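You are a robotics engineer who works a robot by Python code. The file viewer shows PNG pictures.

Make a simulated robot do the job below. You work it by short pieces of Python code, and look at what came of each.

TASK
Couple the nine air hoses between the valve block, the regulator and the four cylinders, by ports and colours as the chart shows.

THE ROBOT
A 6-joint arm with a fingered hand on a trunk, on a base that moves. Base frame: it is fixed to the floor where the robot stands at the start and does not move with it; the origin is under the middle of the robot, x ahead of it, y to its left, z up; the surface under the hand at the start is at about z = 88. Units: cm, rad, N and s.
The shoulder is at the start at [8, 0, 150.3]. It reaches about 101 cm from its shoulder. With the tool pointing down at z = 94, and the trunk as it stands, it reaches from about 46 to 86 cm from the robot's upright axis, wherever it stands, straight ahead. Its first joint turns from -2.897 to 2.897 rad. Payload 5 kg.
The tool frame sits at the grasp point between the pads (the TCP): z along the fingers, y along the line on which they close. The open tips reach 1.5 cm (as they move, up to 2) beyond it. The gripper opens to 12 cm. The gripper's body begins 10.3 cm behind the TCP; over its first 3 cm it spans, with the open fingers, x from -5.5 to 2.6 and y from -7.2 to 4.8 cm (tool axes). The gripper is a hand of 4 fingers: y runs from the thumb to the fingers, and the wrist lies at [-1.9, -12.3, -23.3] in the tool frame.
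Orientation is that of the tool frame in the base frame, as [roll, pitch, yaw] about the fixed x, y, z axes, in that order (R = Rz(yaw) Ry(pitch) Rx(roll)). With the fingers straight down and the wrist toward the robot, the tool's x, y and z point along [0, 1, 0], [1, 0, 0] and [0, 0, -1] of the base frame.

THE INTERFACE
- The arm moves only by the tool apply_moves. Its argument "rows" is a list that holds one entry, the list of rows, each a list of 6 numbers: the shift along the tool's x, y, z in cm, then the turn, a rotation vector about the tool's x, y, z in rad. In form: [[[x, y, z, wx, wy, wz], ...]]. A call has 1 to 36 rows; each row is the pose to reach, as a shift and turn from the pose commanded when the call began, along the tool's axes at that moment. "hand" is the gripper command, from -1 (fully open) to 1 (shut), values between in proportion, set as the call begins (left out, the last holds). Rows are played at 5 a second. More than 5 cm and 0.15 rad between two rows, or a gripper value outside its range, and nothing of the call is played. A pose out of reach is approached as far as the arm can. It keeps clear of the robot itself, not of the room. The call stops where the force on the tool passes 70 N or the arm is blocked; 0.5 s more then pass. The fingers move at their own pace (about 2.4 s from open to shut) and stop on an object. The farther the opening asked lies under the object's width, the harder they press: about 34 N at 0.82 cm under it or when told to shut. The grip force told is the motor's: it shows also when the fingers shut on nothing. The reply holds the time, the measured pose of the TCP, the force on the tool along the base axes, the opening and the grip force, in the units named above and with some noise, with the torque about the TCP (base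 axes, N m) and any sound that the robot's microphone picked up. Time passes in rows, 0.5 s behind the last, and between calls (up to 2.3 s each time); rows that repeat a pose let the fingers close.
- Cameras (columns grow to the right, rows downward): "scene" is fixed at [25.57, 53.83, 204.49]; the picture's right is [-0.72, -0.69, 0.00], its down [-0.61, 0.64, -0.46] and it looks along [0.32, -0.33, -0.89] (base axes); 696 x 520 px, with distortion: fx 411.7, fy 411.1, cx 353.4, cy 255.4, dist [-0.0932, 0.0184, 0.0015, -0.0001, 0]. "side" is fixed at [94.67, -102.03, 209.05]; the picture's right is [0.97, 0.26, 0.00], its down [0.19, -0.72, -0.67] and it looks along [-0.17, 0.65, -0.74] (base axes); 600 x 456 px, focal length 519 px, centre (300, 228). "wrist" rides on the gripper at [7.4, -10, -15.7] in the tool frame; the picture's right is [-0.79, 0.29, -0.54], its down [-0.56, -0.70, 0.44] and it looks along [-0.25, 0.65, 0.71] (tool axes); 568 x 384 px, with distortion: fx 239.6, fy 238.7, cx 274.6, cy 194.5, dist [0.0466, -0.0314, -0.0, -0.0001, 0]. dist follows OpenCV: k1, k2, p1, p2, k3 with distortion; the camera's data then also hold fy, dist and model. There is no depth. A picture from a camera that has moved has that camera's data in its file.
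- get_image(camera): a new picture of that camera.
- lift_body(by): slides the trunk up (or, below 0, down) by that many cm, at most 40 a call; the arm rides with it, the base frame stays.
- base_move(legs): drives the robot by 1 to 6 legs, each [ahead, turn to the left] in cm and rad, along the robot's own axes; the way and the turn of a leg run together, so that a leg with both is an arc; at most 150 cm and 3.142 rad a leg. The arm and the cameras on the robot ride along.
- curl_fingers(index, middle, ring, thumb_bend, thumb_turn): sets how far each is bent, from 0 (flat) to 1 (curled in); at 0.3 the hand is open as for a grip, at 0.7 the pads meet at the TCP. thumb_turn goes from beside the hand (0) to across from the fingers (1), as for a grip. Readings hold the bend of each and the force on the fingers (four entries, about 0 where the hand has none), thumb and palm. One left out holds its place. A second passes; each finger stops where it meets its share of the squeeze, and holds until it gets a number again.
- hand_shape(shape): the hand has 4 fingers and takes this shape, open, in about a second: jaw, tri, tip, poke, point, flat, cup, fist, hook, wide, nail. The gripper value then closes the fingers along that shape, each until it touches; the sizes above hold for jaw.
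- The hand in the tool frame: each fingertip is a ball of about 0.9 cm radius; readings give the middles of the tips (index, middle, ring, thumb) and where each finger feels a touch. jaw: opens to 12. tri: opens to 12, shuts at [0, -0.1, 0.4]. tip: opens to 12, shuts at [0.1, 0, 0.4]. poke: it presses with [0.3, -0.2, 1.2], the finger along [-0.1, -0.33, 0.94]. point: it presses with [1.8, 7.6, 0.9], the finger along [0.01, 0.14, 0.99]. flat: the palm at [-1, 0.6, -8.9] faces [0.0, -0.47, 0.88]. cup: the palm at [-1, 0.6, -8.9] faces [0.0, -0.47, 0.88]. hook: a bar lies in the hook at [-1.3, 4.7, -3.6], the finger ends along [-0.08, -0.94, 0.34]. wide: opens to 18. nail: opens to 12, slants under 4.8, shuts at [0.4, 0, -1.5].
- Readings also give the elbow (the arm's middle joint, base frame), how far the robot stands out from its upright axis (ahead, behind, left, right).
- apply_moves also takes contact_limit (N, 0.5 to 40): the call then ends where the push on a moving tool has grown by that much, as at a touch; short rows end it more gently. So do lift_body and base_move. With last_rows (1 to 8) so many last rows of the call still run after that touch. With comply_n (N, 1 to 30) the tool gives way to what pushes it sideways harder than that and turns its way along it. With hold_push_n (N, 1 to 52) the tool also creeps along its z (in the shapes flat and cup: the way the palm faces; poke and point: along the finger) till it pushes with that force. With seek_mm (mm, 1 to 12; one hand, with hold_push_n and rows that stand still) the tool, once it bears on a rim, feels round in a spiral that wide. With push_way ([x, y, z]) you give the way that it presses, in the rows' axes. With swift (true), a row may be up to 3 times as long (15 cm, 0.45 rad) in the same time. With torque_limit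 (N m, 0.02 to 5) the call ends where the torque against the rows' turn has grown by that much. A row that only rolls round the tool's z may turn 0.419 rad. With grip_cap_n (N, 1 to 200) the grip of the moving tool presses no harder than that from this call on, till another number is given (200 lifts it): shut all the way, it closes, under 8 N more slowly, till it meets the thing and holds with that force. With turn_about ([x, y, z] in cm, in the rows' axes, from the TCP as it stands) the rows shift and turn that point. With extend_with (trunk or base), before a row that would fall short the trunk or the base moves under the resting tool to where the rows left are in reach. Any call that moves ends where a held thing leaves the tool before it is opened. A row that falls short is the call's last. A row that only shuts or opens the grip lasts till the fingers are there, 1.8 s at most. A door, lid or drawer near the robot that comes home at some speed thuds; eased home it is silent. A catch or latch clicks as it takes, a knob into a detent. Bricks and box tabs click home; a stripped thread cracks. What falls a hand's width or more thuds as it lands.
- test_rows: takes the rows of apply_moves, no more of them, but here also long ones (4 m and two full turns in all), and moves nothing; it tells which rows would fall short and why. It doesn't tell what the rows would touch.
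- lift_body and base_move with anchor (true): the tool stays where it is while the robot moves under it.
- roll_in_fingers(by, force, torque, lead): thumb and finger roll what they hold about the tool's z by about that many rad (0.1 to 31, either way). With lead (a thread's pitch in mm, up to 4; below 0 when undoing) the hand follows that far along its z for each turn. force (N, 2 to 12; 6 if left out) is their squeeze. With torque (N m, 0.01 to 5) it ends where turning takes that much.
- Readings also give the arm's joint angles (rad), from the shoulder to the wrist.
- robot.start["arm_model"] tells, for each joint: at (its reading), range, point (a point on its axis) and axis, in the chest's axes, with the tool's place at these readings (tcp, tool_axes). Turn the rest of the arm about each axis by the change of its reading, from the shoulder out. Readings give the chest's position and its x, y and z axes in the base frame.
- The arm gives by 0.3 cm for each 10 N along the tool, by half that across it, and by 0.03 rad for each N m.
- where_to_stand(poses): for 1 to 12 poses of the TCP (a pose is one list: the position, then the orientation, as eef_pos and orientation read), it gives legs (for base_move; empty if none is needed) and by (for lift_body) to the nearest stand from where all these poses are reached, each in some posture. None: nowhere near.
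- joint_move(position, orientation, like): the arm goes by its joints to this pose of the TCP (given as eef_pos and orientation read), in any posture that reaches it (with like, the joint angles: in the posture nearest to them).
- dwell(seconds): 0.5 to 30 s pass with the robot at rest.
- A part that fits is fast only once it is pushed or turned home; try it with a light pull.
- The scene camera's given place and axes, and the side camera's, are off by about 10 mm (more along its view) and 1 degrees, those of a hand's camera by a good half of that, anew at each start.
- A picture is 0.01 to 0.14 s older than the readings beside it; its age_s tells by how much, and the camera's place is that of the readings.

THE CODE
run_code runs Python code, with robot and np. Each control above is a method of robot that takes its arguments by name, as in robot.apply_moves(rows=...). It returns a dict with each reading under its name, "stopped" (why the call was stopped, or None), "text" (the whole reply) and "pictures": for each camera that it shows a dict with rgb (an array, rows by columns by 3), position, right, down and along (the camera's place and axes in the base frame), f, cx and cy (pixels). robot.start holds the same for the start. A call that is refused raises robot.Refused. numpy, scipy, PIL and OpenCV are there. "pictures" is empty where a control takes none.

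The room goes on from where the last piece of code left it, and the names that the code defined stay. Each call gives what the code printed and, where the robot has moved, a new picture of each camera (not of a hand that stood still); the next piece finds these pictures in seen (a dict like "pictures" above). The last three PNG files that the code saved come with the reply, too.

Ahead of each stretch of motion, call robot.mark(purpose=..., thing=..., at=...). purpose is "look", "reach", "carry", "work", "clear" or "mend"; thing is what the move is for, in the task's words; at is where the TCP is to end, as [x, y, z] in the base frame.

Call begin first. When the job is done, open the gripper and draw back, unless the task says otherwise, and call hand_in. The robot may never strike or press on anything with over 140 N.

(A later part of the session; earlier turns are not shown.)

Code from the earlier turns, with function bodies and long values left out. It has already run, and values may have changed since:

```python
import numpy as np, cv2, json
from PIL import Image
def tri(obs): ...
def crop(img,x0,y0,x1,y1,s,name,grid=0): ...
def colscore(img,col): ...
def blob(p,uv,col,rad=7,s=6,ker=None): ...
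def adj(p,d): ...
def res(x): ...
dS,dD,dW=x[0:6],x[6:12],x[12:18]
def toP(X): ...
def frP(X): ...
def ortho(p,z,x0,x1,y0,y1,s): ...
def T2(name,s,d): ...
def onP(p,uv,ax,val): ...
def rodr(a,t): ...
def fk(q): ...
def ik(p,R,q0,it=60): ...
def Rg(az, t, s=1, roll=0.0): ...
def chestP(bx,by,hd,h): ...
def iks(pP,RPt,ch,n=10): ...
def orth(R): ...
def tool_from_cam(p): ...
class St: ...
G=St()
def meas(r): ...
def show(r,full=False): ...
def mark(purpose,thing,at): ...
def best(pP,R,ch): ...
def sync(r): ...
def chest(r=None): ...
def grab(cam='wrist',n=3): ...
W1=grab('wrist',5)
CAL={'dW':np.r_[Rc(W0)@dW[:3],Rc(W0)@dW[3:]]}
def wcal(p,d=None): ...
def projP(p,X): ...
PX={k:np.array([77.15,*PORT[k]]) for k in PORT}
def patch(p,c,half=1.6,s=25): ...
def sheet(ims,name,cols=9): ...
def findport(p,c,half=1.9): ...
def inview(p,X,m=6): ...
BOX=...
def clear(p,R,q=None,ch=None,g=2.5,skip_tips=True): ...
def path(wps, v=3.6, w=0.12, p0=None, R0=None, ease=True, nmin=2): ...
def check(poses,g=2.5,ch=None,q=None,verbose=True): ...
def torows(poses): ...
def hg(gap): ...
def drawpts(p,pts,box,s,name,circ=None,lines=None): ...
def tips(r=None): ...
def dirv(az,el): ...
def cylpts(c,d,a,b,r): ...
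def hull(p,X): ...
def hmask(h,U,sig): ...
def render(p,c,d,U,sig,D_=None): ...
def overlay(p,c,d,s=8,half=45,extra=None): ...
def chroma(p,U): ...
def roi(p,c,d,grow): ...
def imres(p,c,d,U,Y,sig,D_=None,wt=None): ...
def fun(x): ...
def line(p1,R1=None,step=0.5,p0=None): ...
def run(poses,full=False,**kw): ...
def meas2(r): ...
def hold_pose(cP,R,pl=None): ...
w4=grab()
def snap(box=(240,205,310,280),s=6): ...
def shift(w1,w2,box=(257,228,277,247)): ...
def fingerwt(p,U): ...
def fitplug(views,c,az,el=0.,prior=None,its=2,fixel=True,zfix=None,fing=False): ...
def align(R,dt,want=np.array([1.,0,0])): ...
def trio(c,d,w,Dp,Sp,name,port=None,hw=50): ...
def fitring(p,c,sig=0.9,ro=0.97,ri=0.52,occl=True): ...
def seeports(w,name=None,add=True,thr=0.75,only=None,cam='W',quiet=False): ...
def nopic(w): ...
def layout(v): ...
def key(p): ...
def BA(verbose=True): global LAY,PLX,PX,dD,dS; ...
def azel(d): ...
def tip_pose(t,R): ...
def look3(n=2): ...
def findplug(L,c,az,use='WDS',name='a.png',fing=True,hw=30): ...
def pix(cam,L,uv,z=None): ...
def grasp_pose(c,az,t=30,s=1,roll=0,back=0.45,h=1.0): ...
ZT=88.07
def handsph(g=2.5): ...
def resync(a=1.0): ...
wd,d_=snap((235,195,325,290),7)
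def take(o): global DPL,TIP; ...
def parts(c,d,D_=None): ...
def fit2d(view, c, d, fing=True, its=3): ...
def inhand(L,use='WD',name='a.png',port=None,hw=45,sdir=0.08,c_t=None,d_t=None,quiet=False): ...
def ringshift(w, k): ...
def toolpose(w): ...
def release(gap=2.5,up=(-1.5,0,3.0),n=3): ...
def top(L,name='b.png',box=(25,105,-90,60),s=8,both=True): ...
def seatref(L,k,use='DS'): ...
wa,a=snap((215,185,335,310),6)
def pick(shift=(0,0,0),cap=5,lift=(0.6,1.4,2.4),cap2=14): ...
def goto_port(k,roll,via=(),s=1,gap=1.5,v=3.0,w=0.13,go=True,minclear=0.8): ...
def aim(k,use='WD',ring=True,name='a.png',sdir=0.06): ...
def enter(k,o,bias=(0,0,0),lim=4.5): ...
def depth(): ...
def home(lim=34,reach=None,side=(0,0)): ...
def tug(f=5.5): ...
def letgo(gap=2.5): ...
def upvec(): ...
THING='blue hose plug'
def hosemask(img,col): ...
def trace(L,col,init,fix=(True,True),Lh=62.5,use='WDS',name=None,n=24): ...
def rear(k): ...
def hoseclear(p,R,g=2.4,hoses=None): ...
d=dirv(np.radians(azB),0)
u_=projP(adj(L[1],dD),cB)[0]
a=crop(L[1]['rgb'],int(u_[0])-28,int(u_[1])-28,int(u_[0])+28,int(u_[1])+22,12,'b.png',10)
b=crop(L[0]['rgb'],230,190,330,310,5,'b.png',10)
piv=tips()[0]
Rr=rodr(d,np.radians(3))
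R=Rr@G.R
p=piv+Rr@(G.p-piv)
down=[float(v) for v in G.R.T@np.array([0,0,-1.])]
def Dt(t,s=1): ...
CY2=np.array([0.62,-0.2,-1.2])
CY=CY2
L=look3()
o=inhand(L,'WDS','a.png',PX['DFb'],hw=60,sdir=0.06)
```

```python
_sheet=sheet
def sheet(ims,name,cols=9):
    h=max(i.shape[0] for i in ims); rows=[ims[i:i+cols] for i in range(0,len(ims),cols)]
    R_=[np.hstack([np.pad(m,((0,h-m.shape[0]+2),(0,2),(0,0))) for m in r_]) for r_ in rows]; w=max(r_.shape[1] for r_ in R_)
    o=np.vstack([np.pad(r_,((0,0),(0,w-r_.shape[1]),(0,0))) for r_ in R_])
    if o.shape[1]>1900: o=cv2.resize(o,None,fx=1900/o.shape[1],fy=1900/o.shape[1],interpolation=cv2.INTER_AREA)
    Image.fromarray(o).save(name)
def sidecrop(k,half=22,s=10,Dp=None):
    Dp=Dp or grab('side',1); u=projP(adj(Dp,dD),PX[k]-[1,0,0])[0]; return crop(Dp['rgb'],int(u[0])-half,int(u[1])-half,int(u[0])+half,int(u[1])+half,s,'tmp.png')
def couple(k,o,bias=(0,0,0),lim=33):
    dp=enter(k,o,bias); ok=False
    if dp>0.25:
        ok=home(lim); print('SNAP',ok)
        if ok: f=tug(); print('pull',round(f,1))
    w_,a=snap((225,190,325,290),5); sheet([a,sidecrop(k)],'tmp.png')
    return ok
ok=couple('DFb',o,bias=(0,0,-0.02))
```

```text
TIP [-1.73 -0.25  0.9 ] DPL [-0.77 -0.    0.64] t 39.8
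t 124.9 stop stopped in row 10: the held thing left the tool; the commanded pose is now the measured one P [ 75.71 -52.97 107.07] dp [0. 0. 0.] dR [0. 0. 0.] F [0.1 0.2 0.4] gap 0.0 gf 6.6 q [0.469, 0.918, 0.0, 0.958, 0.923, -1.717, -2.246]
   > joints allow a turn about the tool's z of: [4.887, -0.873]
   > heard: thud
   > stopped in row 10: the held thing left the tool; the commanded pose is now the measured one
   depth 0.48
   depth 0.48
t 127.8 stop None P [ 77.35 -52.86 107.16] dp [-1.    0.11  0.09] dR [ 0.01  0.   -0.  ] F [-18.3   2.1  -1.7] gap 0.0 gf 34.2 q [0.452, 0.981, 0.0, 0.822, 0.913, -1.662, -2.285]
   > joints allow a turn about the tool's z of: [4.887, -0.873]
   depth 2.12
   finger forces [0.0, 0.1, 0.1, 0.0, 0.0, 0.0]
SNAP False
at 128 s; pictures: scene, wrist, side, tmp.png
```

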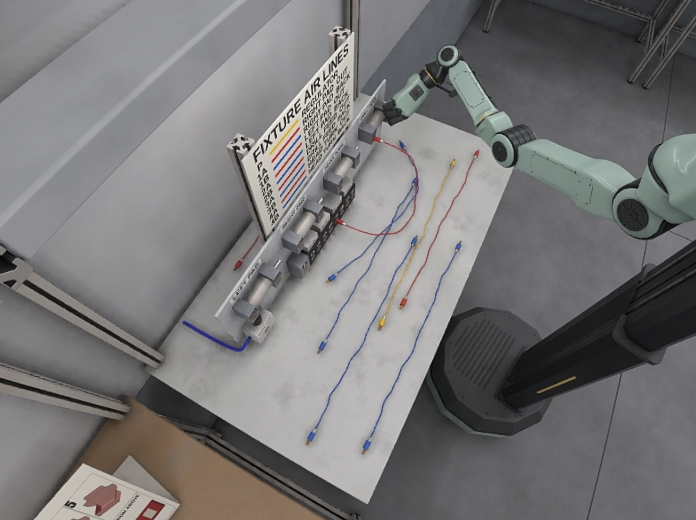

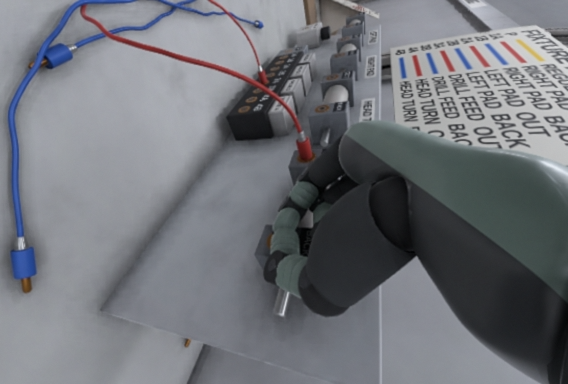

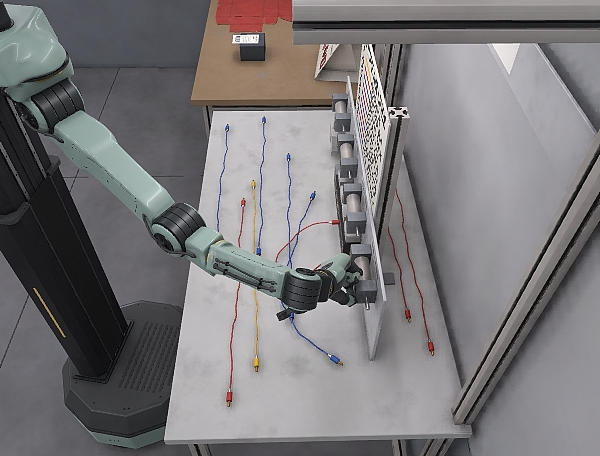

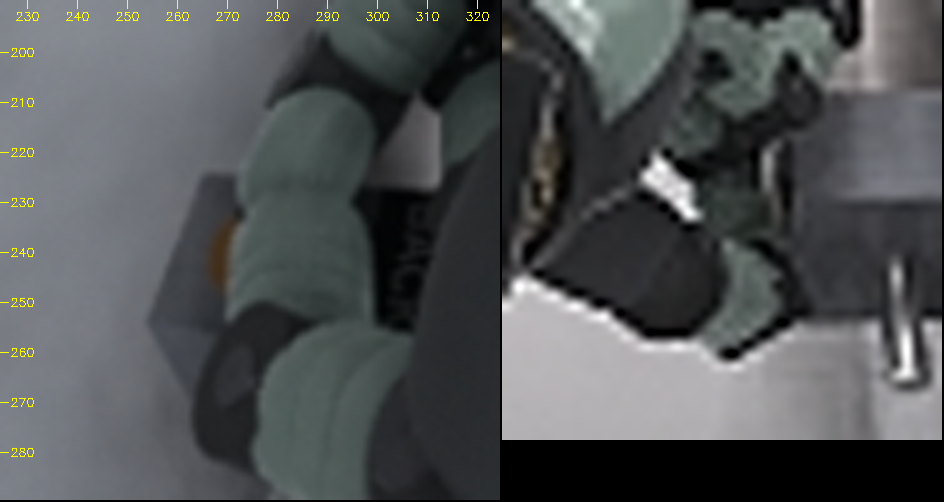

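```python
mark('mend','blue hose plug',[74,-58,89])
r=run([(G.p+[-1.0,0,0],G.R),(G.p+[-2.5,0,0],G.R),(G.p+[-5,0,0],G.R),(G.p+[-7,-0.5,-0.3],G.R)],hand=hg(2.4),grip_cap_n=5); resync(1.0)
L=look3()
cB,azB=findplug(L,pix('D',L,blob(L[1],(335,359),'B')),-45,'DS','a.png')
# height of the cylinder's end cap over its port
Wc=wcal(L[0]); k='DFb'
ln=[np.array([PX[k]+[0,1.6,h],PX[k]+[0,-1.6,h]]) for h in (-2,0,2.5,3,3.5)]
u=projP(Wc,PX[k])[0]; print(u)
im,g=patch(wcal(W1),PX['HTb'],5,40); im=im.copy()
for h in range(-4,5): cv2.line(im,(0,int((5-h)*40)),(15,int((5-h)*40)),(0,255,0),1); cv2.putText(im,str(h),(18,int((5-h)*40)+4),0,0.4,(0,255,0),1)
im2,g=patch(wcal(w4) if False else wcal(W1),PX['4A']+[0,0,2],6,33); im2=im2.copy()
for h in range(-3,8): cv2.line(im2,(0,int((8-h)*33)),(15,int((8-h)*33)),(0,255,0),1); cv2.putText(im2,str(h),(18,int((8-h)*33)+4),0,0.4,(0,255,0),1)
sheet([im,im2],'b.png')
```

```text
t 129.0 stop None P [ 71.48 -53.35 106.66] dp [ 0.13  0.12 -0.11] dR [ 0.   -0.01  0.  ] F [-0.4  0.7 -0.1] gap 2.4 gf 0.0 q [0.517, 0.815, 0.0, 1.152, 0.949, -1.805, -2.197]
   > joints allow a turn about the tool's z of: [4.189, -0.524]
D [ 73.01 -60.22] -39.0 | S [ 72.96 -60.15] -36.0 | all [ 73.   -60.21] -38.8
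[298.21 272.42]
at 129 s; pictures: scene, wrist, side, a.png, b.png
```

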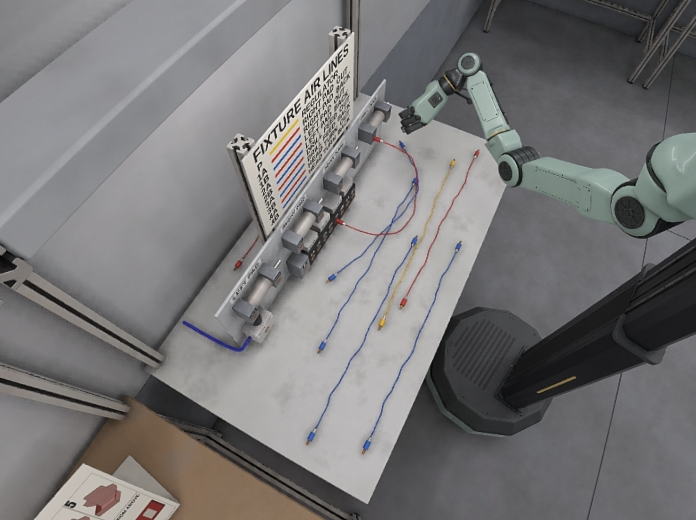

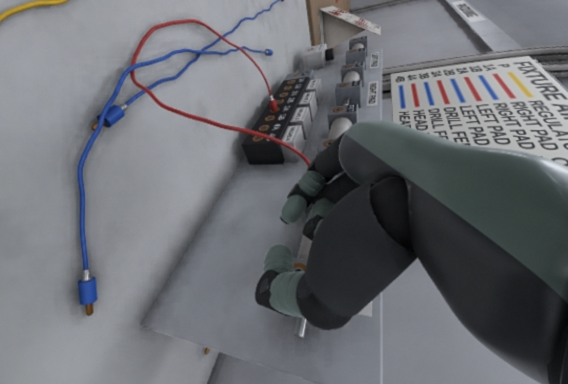

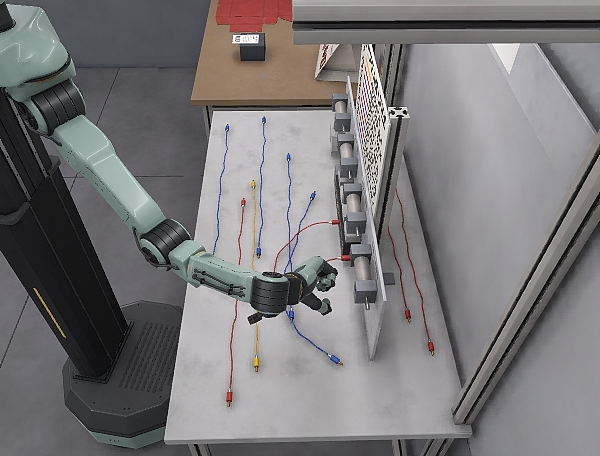

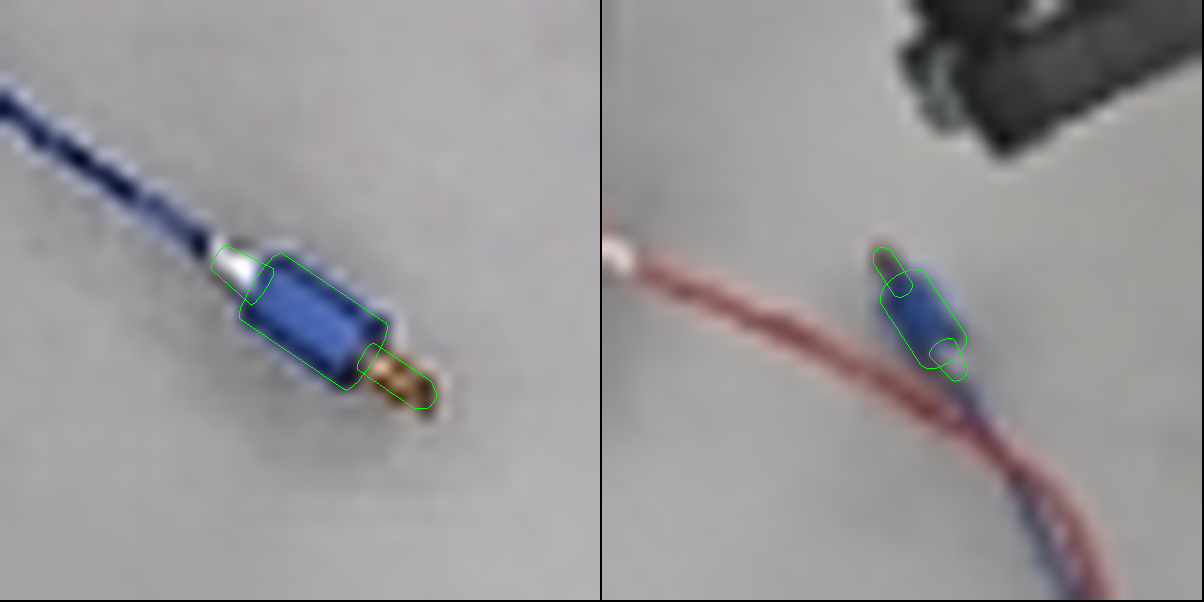

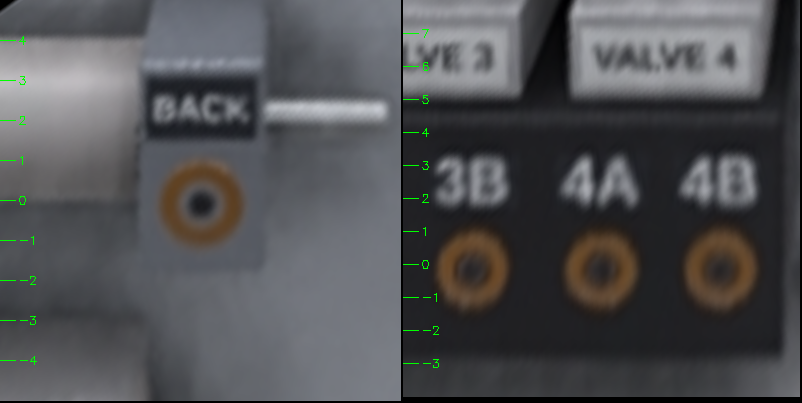

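```python
for a_,b_ in (('LPo','LPb'),('RPo','RPb'),('HTo','HTb'),('DFo','DFb')):
    BOX['cyl'+a_[:2]]=(77.5,82.3,PX[b_][1]-4.8,PX[a_][1],107.2,111.6)
    for k in (a_,b_): BOX['cap'+k]=(77.08,82.3,PX[k][1]-1.55,PX[k][1]+1.55,105.7,110.75)
BOX['valve']=(77.08,82.3,-29.5,5.5,90.8,98.0); BOX['valves']=(77.6,82.3,-29,0,98,101)
NTs={1:np.array([0.43,0.0,-1.53]),-1:np.array([0.37,0.0,-1.53])}
def grasp_pose(c,az,t=25,s=1,roll=0,back=0.6,h=1.07):
    R=Rg(az,t,s,roll); d=dirv(np.radians(az),0); b=np.r_[c[:2],ZT+h]-back*d; return b-R@NTs[s],R
tgt,Rgr=grasp_pose(cB,azB,t=25,s=-1,roll=1,back=0.65); print(clear(tgt,Rgr,g=2.4),hoseclear(tgt,Rgr))
ps=path([(np.array([70.5,-59,100]),Rg(-28,32,-1)),(tgt+[0,0,4],Rgr)],v=3.0,w=0.14); e,wst,qs=check(ps,2.6); check([(tgt,Rgr)],q=qs[-1])
mark('mend',THING,tgt)
if e<0.3 and wst[0]>0.3: r=run(ps,hand=hg(2.4)); resync(0.6)
L=look3(); c2,az2=findplug(L,cB,azB,'W','a.png',hw=50)
```

```text
(0.2, 'tIP', 'table') [(11.4, '3A', 'palm', [63.0, -45.0, 103.0])]
rows 9 ikerr 0.01 clear (3.4, 'edge1', 'cylDF', 6) maxdq 0.12 qmin [ 0.5   0.71  0.83  0.7  -1.8  -2.2 ] qmax [ 0.54  0.81  1.2   0.95 -1.28 -1.81]
rows 1 ikerr 0.01 clear (0.2, 'tIP', 'table', 0) maxdq 0.16 qmin [ 0.5   0.8   0.67  0.7  -1.28 -1.91] qmax [ 0.5   0.82  0.83  0.73 -1.17 -1.81]
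t 131.1 stop None P [ 73.1  -60.4   91.93] dp [-0.17  0.    0.02] dR [-0.  0. -0.] F [-0.9 -0.  -0.2] gap 2.4 gf 0.0 q [0.501, 0.785, 0.0, 0.852, 0.695, -1.283, -1.806]
   > joints allow a turn about the tool's z of: [3.316, -0.349]
W [ 72.91 -60.18] -39.3 | all [ 72.91 -60.18] -39.3
at 131 s; pictures: scene, wrist, side, a.png
```

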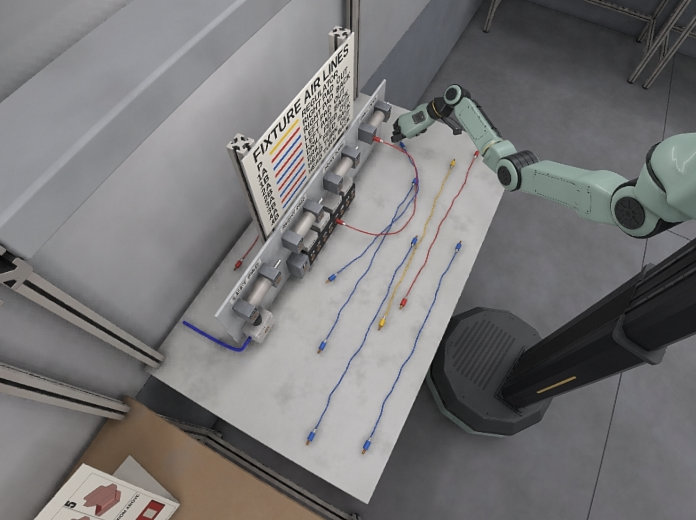

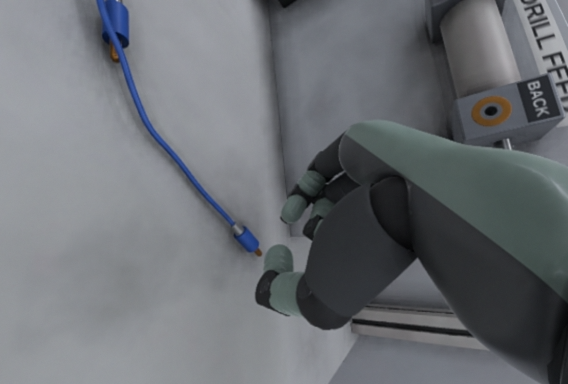

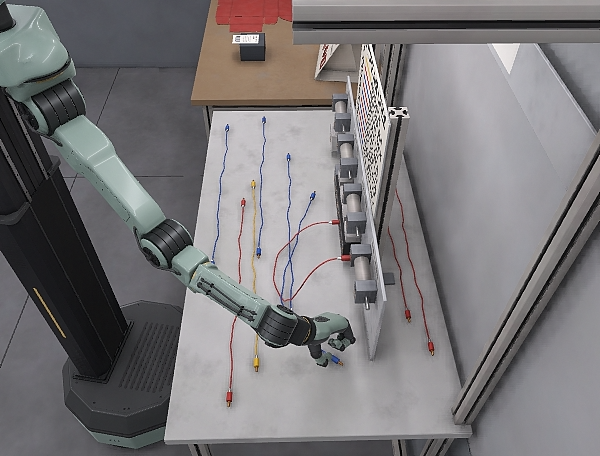

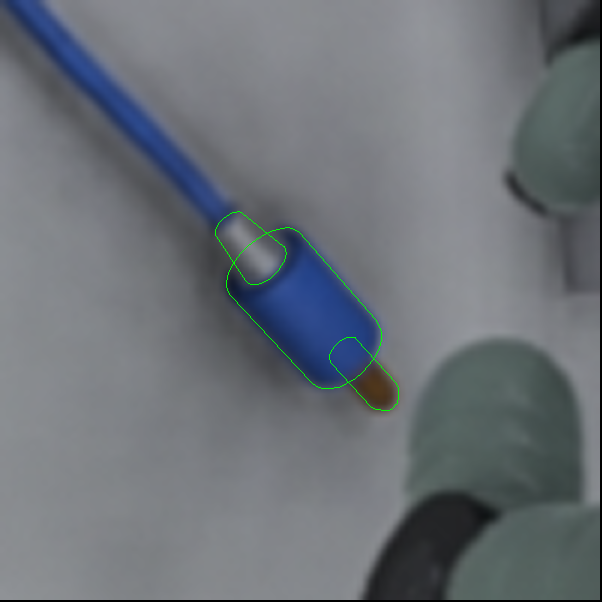

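```python
seeports(L[0],only=['DFb']); x=BA(False); print(PX['DFb'],CAL['dW'])
def pick(tgt,R,cap=5,lift=(0.5,1.1,1.8,2.5),cap2=16,press=3.5):
    down=[float(v) for v in R.T@np.array([0,0,-1.])]
    if np.linalg.norm(G.p-tgt)>0.7: r=run(path([(tgt+[0,0,0.25],R)],v=1.6))
    r=run([(tgt+[0,0,0.15],R)]*5,hold_push_n=press,push_way=down); G.R=R; print('   tips',tips()[[0,3]].ravel())
    if abs(tips()[[0,3],2].mean()-ZT-1.05)>0.3: print('NOT ON THE TABLE'); return None
    r=run([(G.p.copy(),R)]*6,hand=1.0,grip_cap_n=cap,hold_push_n=press,push_way=down); G.R=R
    r=run([(G.p+[0,0,h],R) for h in lift],hand=1.0,grip_cap_n=cap2); resync(1.0); G.R=R
    print('   finger forces',r['finger forces'],'tips',r['fingertips'][0],r['fingertips'][3])
    return r
cB=(cB+c2)/2; tgt,Rgr=grasp_pose(cB,-39,t=25,s=-1,roll=1,back=0.6)
r=pick(tgt,Rgr)
CY=np.array([0.55,-0.22,-1.15])
L=look3(); o=inhand(L,'WD','a.png',c_t=CY+0.6*Dt(25,-1),d_t=Dt(25,-1))
```

```text
DFb [-0.08 -0.21] [0.85 1.  ]; 
[ 77.11 -53.07 107.32] [-0.26  0.1  -0.25 -0.01  0.01 -0.  ]
t 132.5 stop None P [ 73.18 -60.39  88.05] dp [-0.09  0.03 -0.11] dR [-0.    0.    0.01] F [-0.1  0.1 -0.7] gap 2.4 gf 0.1 q [0.501, 0.805, 0.0, 0.707, 0.724, -1.185, -1.895]
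   > joints allow a turn about the tool's z of: [3.142, -0.175]
t 133.7 stop None P [ 73.1  -60.57  87.95] dp [0. 0. 0.] dR [0. 0. 0.] F [-0.8  0.5  3.5] gap 2.42 gf 0.1 q [0.501, 0.812, 0.0, 0.677, 0.733, -1.171, -1.911]
   > mean force: [-0.24, 0.55, 2.01]
   > touch: [[0.91, 1.58, -0.67], -, -, [0.99, -1.62, -0.75]]
   > joints allow a turn about the tool's z of: [3.142, -0.175]
   tips [ 73.6  -58.27  89.22  70.95 -61.73  89.3 ]
t 135.4 stop None P [ 73.15 -60.47  87.97] dp [0. 0. 0.] dR [0. 0. 0.] F [0.2 0.7 3.6] gap 0.93 gf 5.0 q [0.501, 0.813, 0.0, 0.675, 0.733, -1.169, -1.911]
   > mean force: [0.39, 1.09, 3.91]
   > touch: [[0.65, 0.63, -0.96], -, -, [0.4, -0.81, -1.35]]
   > joints allow a turn about the tool's z of: [3.142, -0.175]
t 136.6 stop None P [ 73.04 -60.38  90.28] dp [-0.12  0.09 -0.19] dR [-0.  0.  0.] F [-0.1  0.7  0.5] gap 0.63 gf 6.9 q [0.501, 0.791, 0.0, 0.792, 0.707, -1.239, -1.845]
   > touch: [[0.23, 0.46, -0.9], -, -, [0.1, -0.78, -1.01]]
   > joints allow a turn about the tool's z of: [3.316, -0.349]
   finger forces [6.7, 0.0, 0.0, 0.0, 6.6, 0.0] tips [0.52, 1.18, -1.4] [0.17, -1.63, -1.61]
WD az,el [-37.7   1.5] tip [ 74.71 -61.86  90.99] tool c [-0.11 -0.12 -0.72] res 1.6
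at 137 s; pictures: scene, wrist, side, a.png
```

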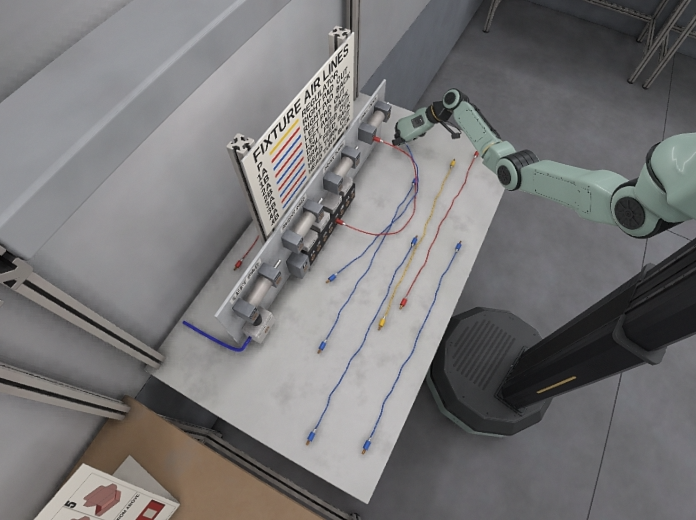

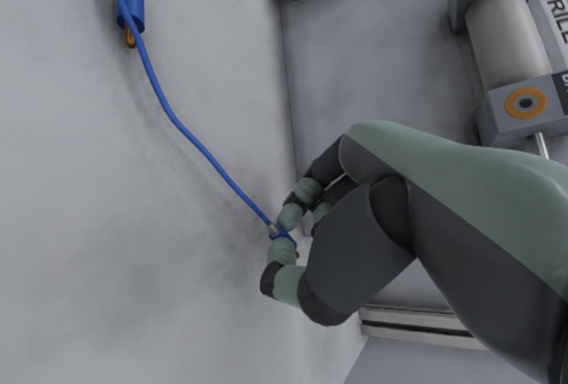

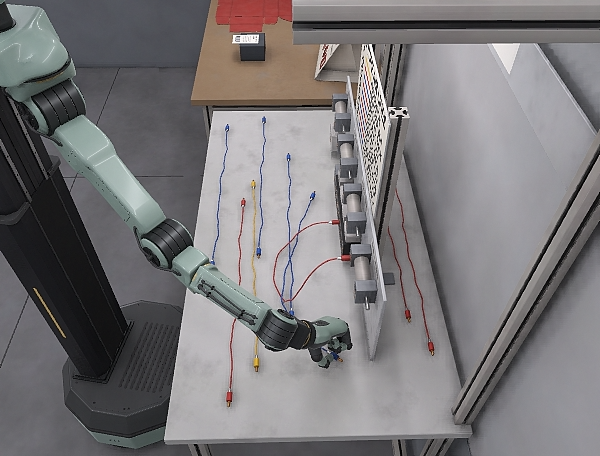

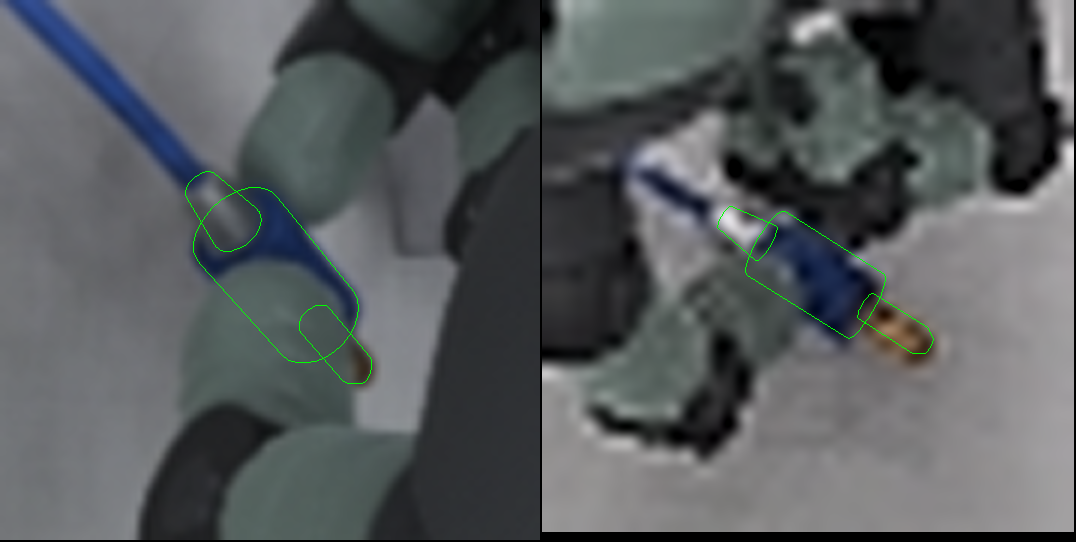

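```python
w_a=L[0]
r=run([(G.p+[-0.1*i,0,0.15*i],G.R) for i in range(1,8)],hand=1.0,grip_cap_n=18); print(r['finger forces'],r['fingertips'][0],r['fingertips'][3])
L=look3(); o=inhand(L,'WD','a.png',c_t=CY+0.7*Dt(25,-1),d_t=Dt(25,-1))
sheet([crop(w_['rgb'],255,205,315,275,9,'b.png',10) for w_ in (w_a,L[0])],'b.png')
```

```text
t 138.3 stop None P [ 72.43 -60.51  91.22] dp [ 0.1  -0.12 -0.11] dR [-0.    0.    0.01] F [-0.  -0.1 -0.6] gap 0.63 gf 7.5 q [0.508, 0.766, 0.0, 0.867, 0.698, -1.283, -1.817]
   > touch: [[0.24, 0.49, -0.88], -, -, [0.06, -0.8, -1.04]]
   > joints allow a turn about the tool's z of: [3.491, -0.524]
[6.7, 0.1, 0.1, 0.0, 6.6, 0.0] [0.52, 1.18, -1.4] [0.17, -1.63, -1.61]
WD az,el [-37.6   1.5] tip [ 74.01 -62.05  92.19] tool c [-0.1  -0.23 -0.92] res 1.0
at 138 s; pictures: scene, wrist, side, a.png, b.png
```

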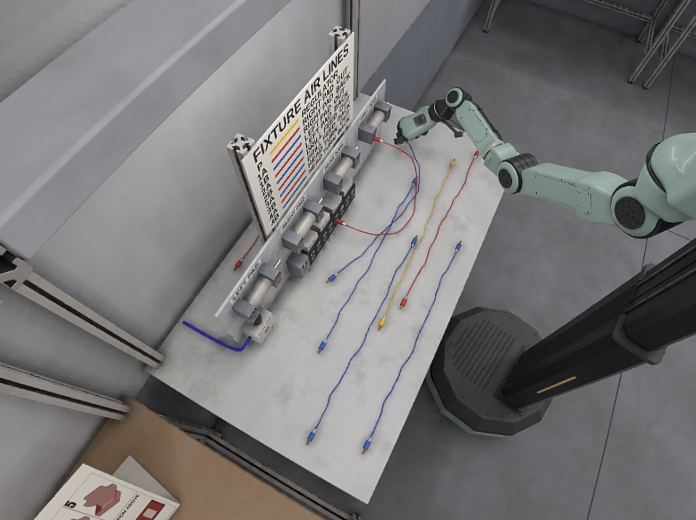

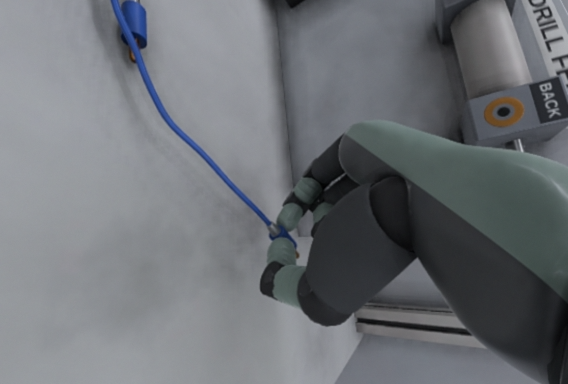

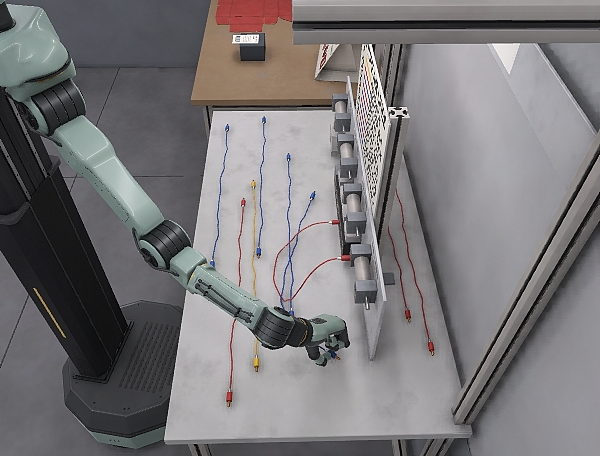

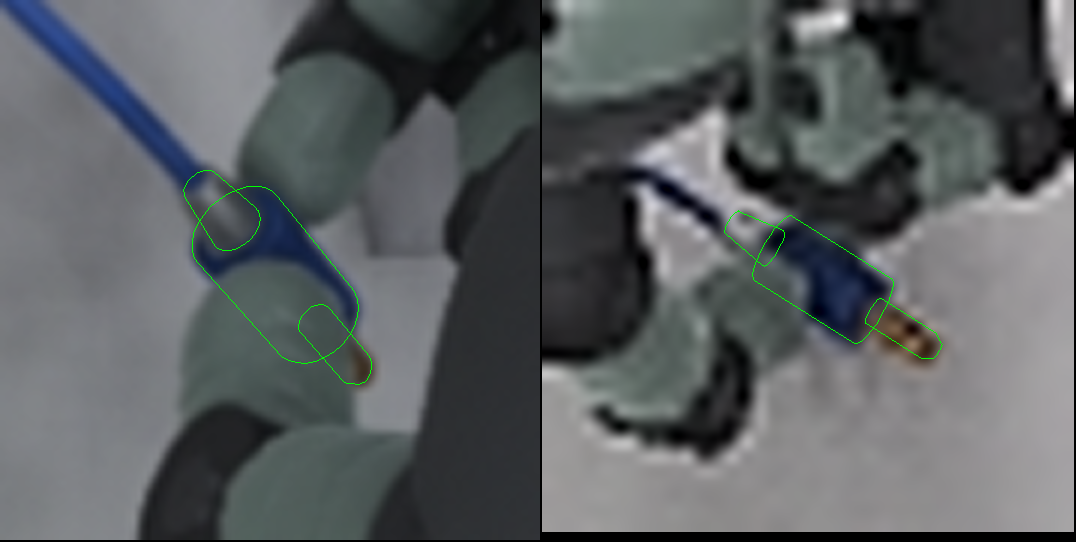

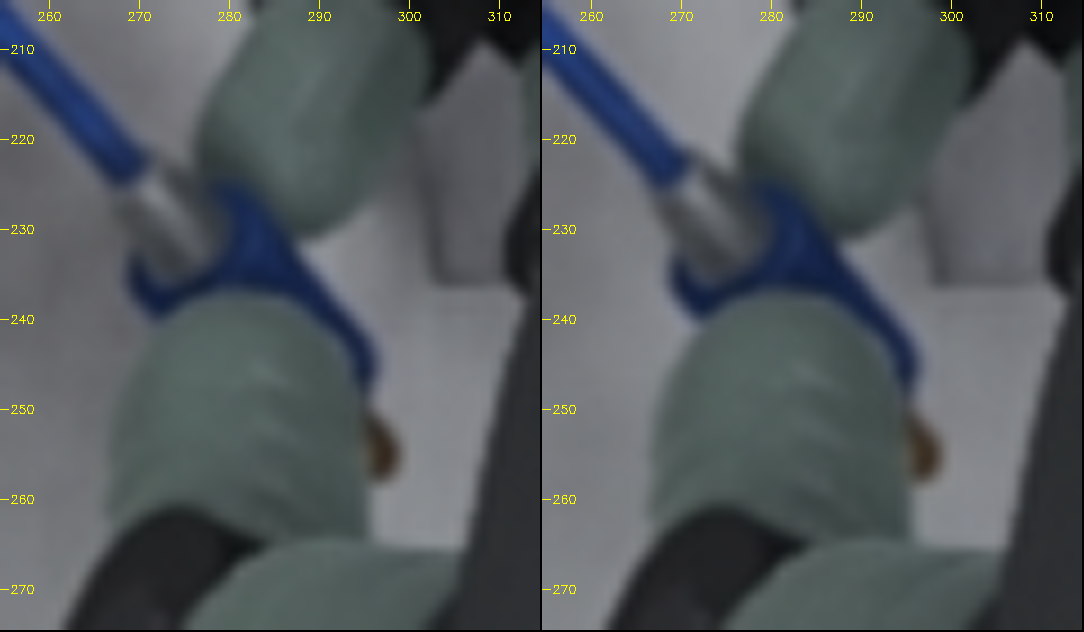

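```python
take(o)
r=goto_port('DFb',4,s=-1,via=[(np.array([68.5,-58,100]),Rg(-22,25,-1))],v=2.8,w=0.12,gap=2.0)
L=look3(); inhand(L,'W',None,PX['DFb'],sdir=0.06); inhand(L,'DS',None,PX['DFb'],sdir=0.06); o=inhand(L,'WD','a.png',PX['DFb'],hw=60,sdir=0.06)
ringshift(L[0],'DFb');
```

```text
TIP [-2.34 -0.18  0.06] DPL [-0.92  0.02  0.4 ] t 23.7
rows 11 ikerr 0.01 clear (2.3, 'rDIP', 'capDFb', 10) maxdq 0.13 qmin [ 0.46  0.75  0.71  0.7  -1.92 -2.12] qmax [ 0.54  1.06  1.12  0.86 -1.28 -1.82]
final clearance (-0.3, 'rDIP', 'cylDF')
rows 1 ikerr 1.14 clear (-0.7, 'mDIP', 'capDFb', 0) maxdq 0.67 qmin [ 0.43  1.06  0.03  0.79 -1.83 -2.37] qmax [ 0.46  1.38  0.71  0.83 -1.55 -2.12]
t 141.0 stop None P [ 73.   -52.56 106.47] dp [0.05 0.22 0.01] dR [0. 0. 0.] F [-0.9 -0.2  0.1] gap 0.65 gf 8.0 q [0.459, 1.058, 0.0, 0.71, 0.834, -1.831, -2.119]
   > touch: [[0.29, 0.55, -0.94], -, -, [0.2, -0.82, -1.03]]
   > joints allow a turn about the tool's z of: [4.014, -0.349]
W az,el [ 0.2 -0.1] tip [ 75.03 -53.05 107.12] tool c [ 0.06 -0.32 -0.85] res 0.8 ('tip-port', array([-2.08,  0.02, -0.21]))
DS az,el [-0.6 -0.5] tip [ 75.02 -53.05 107.15] tool c [ 0.06 -0.27 -0.9 ] res 0.7 ('tip-port', array([-2.09,  0.02, -0.17]))
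WD az,el [ 0.2 -0.1] tip [ 75.03 -53.06 107.12] tool c [ 0.07 -0.32 -0.86] res 0.7 ('tip-port', array([-2.09,  0.01, -0.2 ]))
ring DFb shift [-0.14  0.66  0.47] [1.82 0.01 1.  ]
RING NOT USED
at 141 s; pictures: scene, wrist, side, a.png
```

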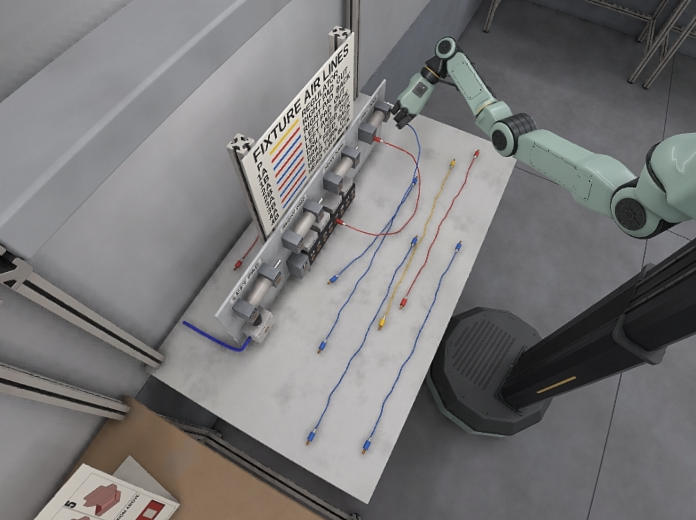

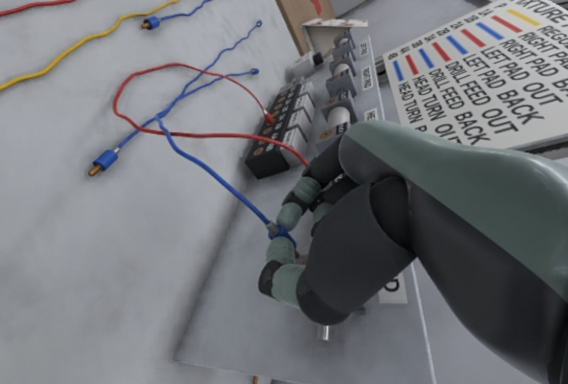

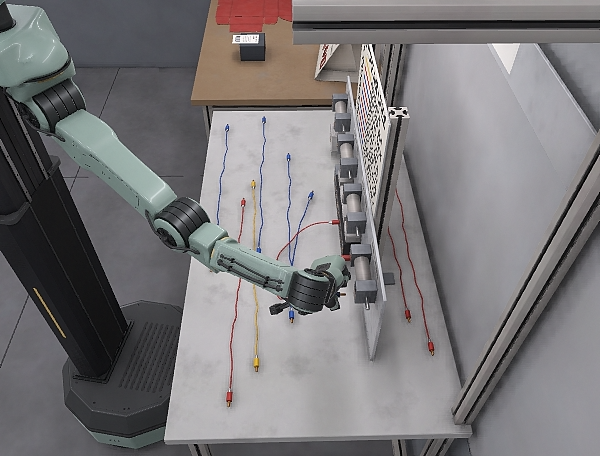

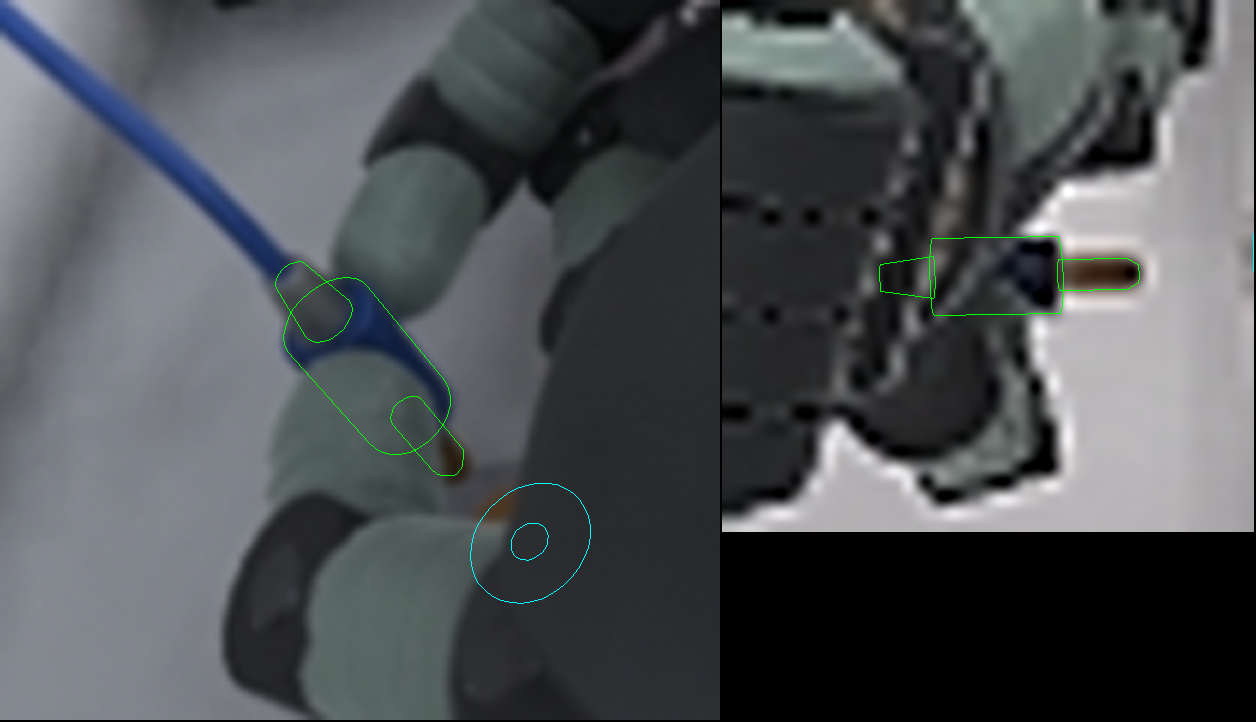

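```python
a=crop(wa['rgb'] if False else wd['rgb'],200,0,568,130,4,'a.png',20)
b=crop(L[1]['rgb'],60,380,260,456,5,'a.png',10)
c_=crop(L[2]['rgb'],400,230,560,440,3,'a.png',10)
sheet([a],'a.png'); sheet([b,c_],'b.png')
Dc=adj(L[1],dD)
for uv in ((190,444),(197,456),(203,456),(395,440),(400,456)):
    print(uv,[onP(Dc,uv,1,y)[0].round(1) for y in (-77,-74,-70)])
Sc=adj(L[2],dS)
for uv in ((428,368),(433,400),(452,419),(480,431),(520,436),(545,420),(467,306),(447,330)): print(uv,(onP(Sc,uv,2,14)[0]-chest()[0]).round(1)[:2])
```

```text
(190, 444) [array([ 36.5, -77. ,  77.9]), array([ 34.9, -74. ,  69.7]), array([ 32.9, -70. ,  58.8])]
(197, 456) [array([ 37.1, -77. ,  69.4]), array([ 35.6, -74. ,  60.7]), array([ 33.6, -70. ,  49.1])]
(203, 456) [array([ 38.6, -77. ,  69.3]), array([ 37.2, -74. ,  60.6]), array([ 35.3, -70. ,  49. ])]
(395, 440) [array([ 87.8, -77. ,  77.6]), array([ 89.4, -74. ,  69.4]), array([ 91.6, -70. ,  58.4])]
(400, 456) [array([ 90.8, -77. ,  65.9]), array([ 92.6, -74. ,  57. ]), array([ 95.1, -70. ,  45.1])]
(428, 368) [26.5 13. ]
(433, 400) [18.8 25.2]
(452, 419) [ 8.  28.9]
(480, 431) [-5. 28.]
(520, 436) [-21.9  22.1]
(545, 420) [-30.2  10.5]
(467, 306) [ 21.1 -24.4]
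(447, 330) [25.5 -8.2]
at 141 s; pictures: a.png, b.png
```

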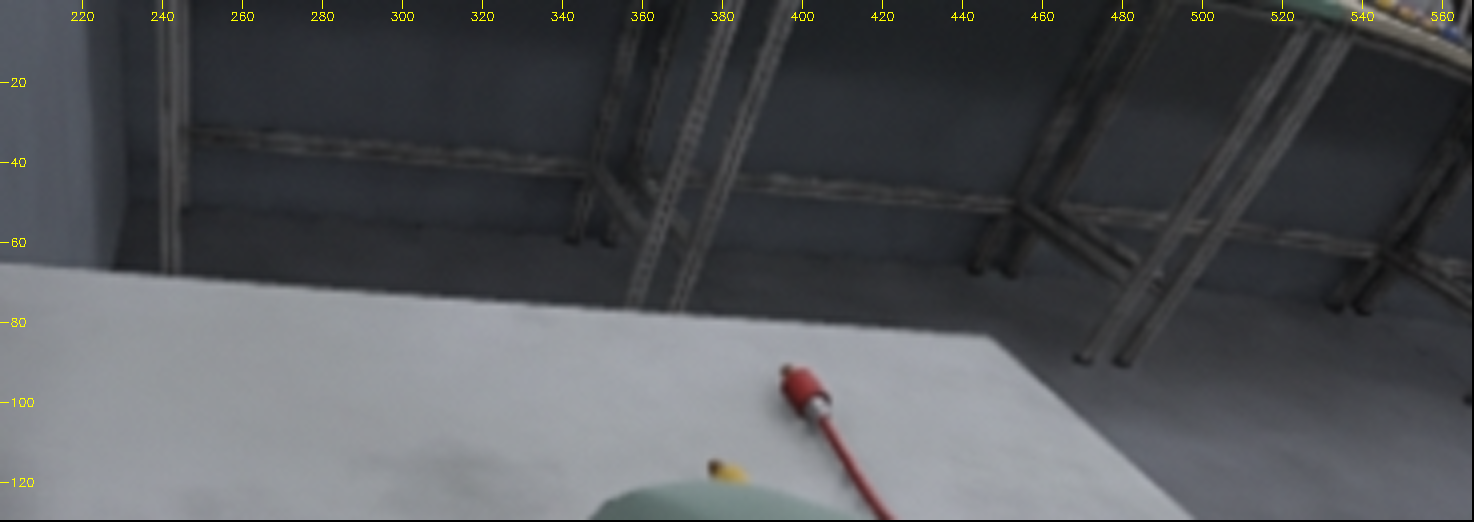

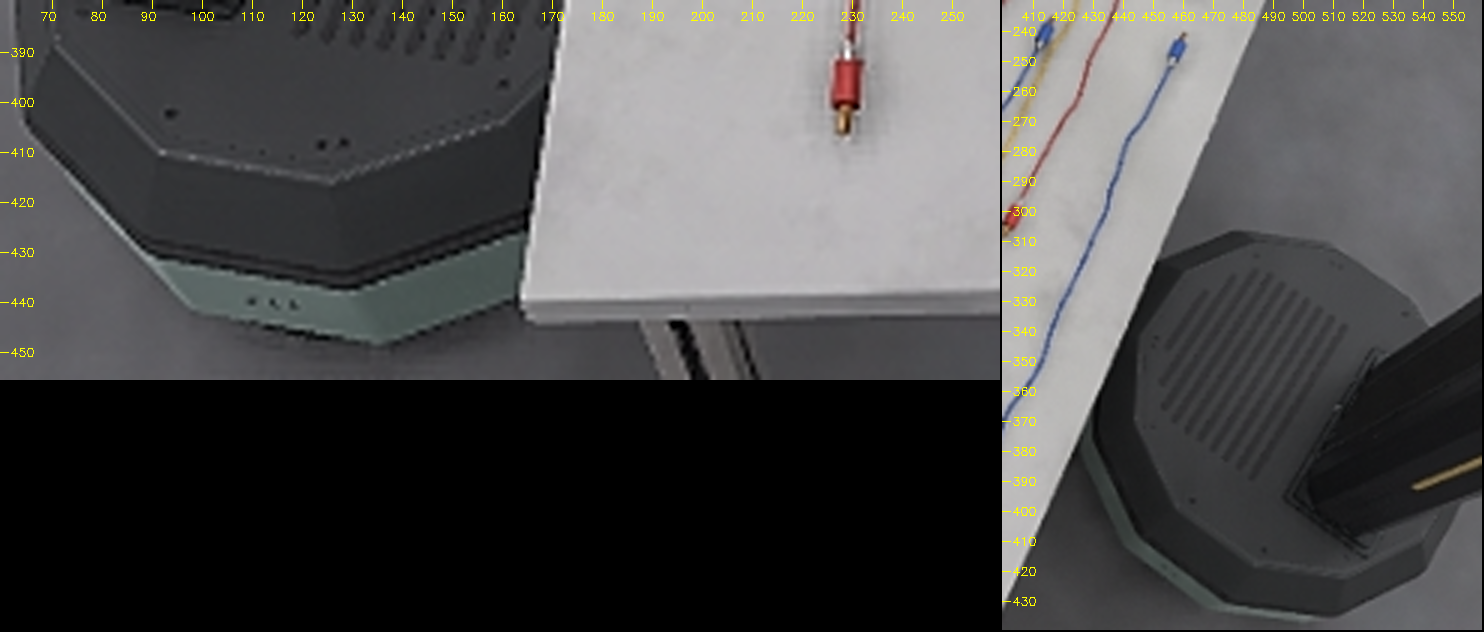

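```python
mark('carry',THING,PX['DFb']-[1,0,0])
r=robot.base_move(legs=[[8,-0.4]],anchor=True); show(r); print(chest(r)[0]); G.p,G.R=meas(r)
L=look3(); inhand(L,'W',None,PX['DFb'],sdir=0.06); inhand(L,'DS',None,PX['DFb'],sdir=0.06); o=inhand(L,'WD','a.png',PX['DFb'],hw=60,sdir=0.06)
```

```text
t 145.4 stop None P [ 72.83 -52.91 106.33] dp [-0.12 -0.12 -0.13] dR [ 0.    0.   -0.01] F [ 0.3 -0.6 -0.4] gap 0.66 gf 7.7 q [0.044, 0.77, 0.0, 1.297, 0.916, -2.007, -1.862]
   > touch: [[0.17, 0.44, -0.91], -, -, [0.19, -0.72, -0.97]]
[  7.61 -25.01 141.36]
W az,el [0.6 0.8] tip [ 74.81 -53.23 107.26] tool c [ 0.   -0.21 -0.93] res 0.8 ('tip-port', array([-2.31, -0.15, -0.06]))
DS az,el [ 0.1 -0.1] tip [ 74.78 -53.27 107.15] tool c [ 0.05 -0.25 -0.88] res 0.8 ('tip-port', array([-2.33, -0.2 , -0.17]))
WD az,el [0.6 0.7] tip [ 74.76 -53.27 107.29] tool c [ 0.03 -0.25 -0.98] res 1.0 ('tip-port', array([-2.36, -0.2 , -0.03]))
at 145 s; pictures: scene, wrist, side, a.png
```

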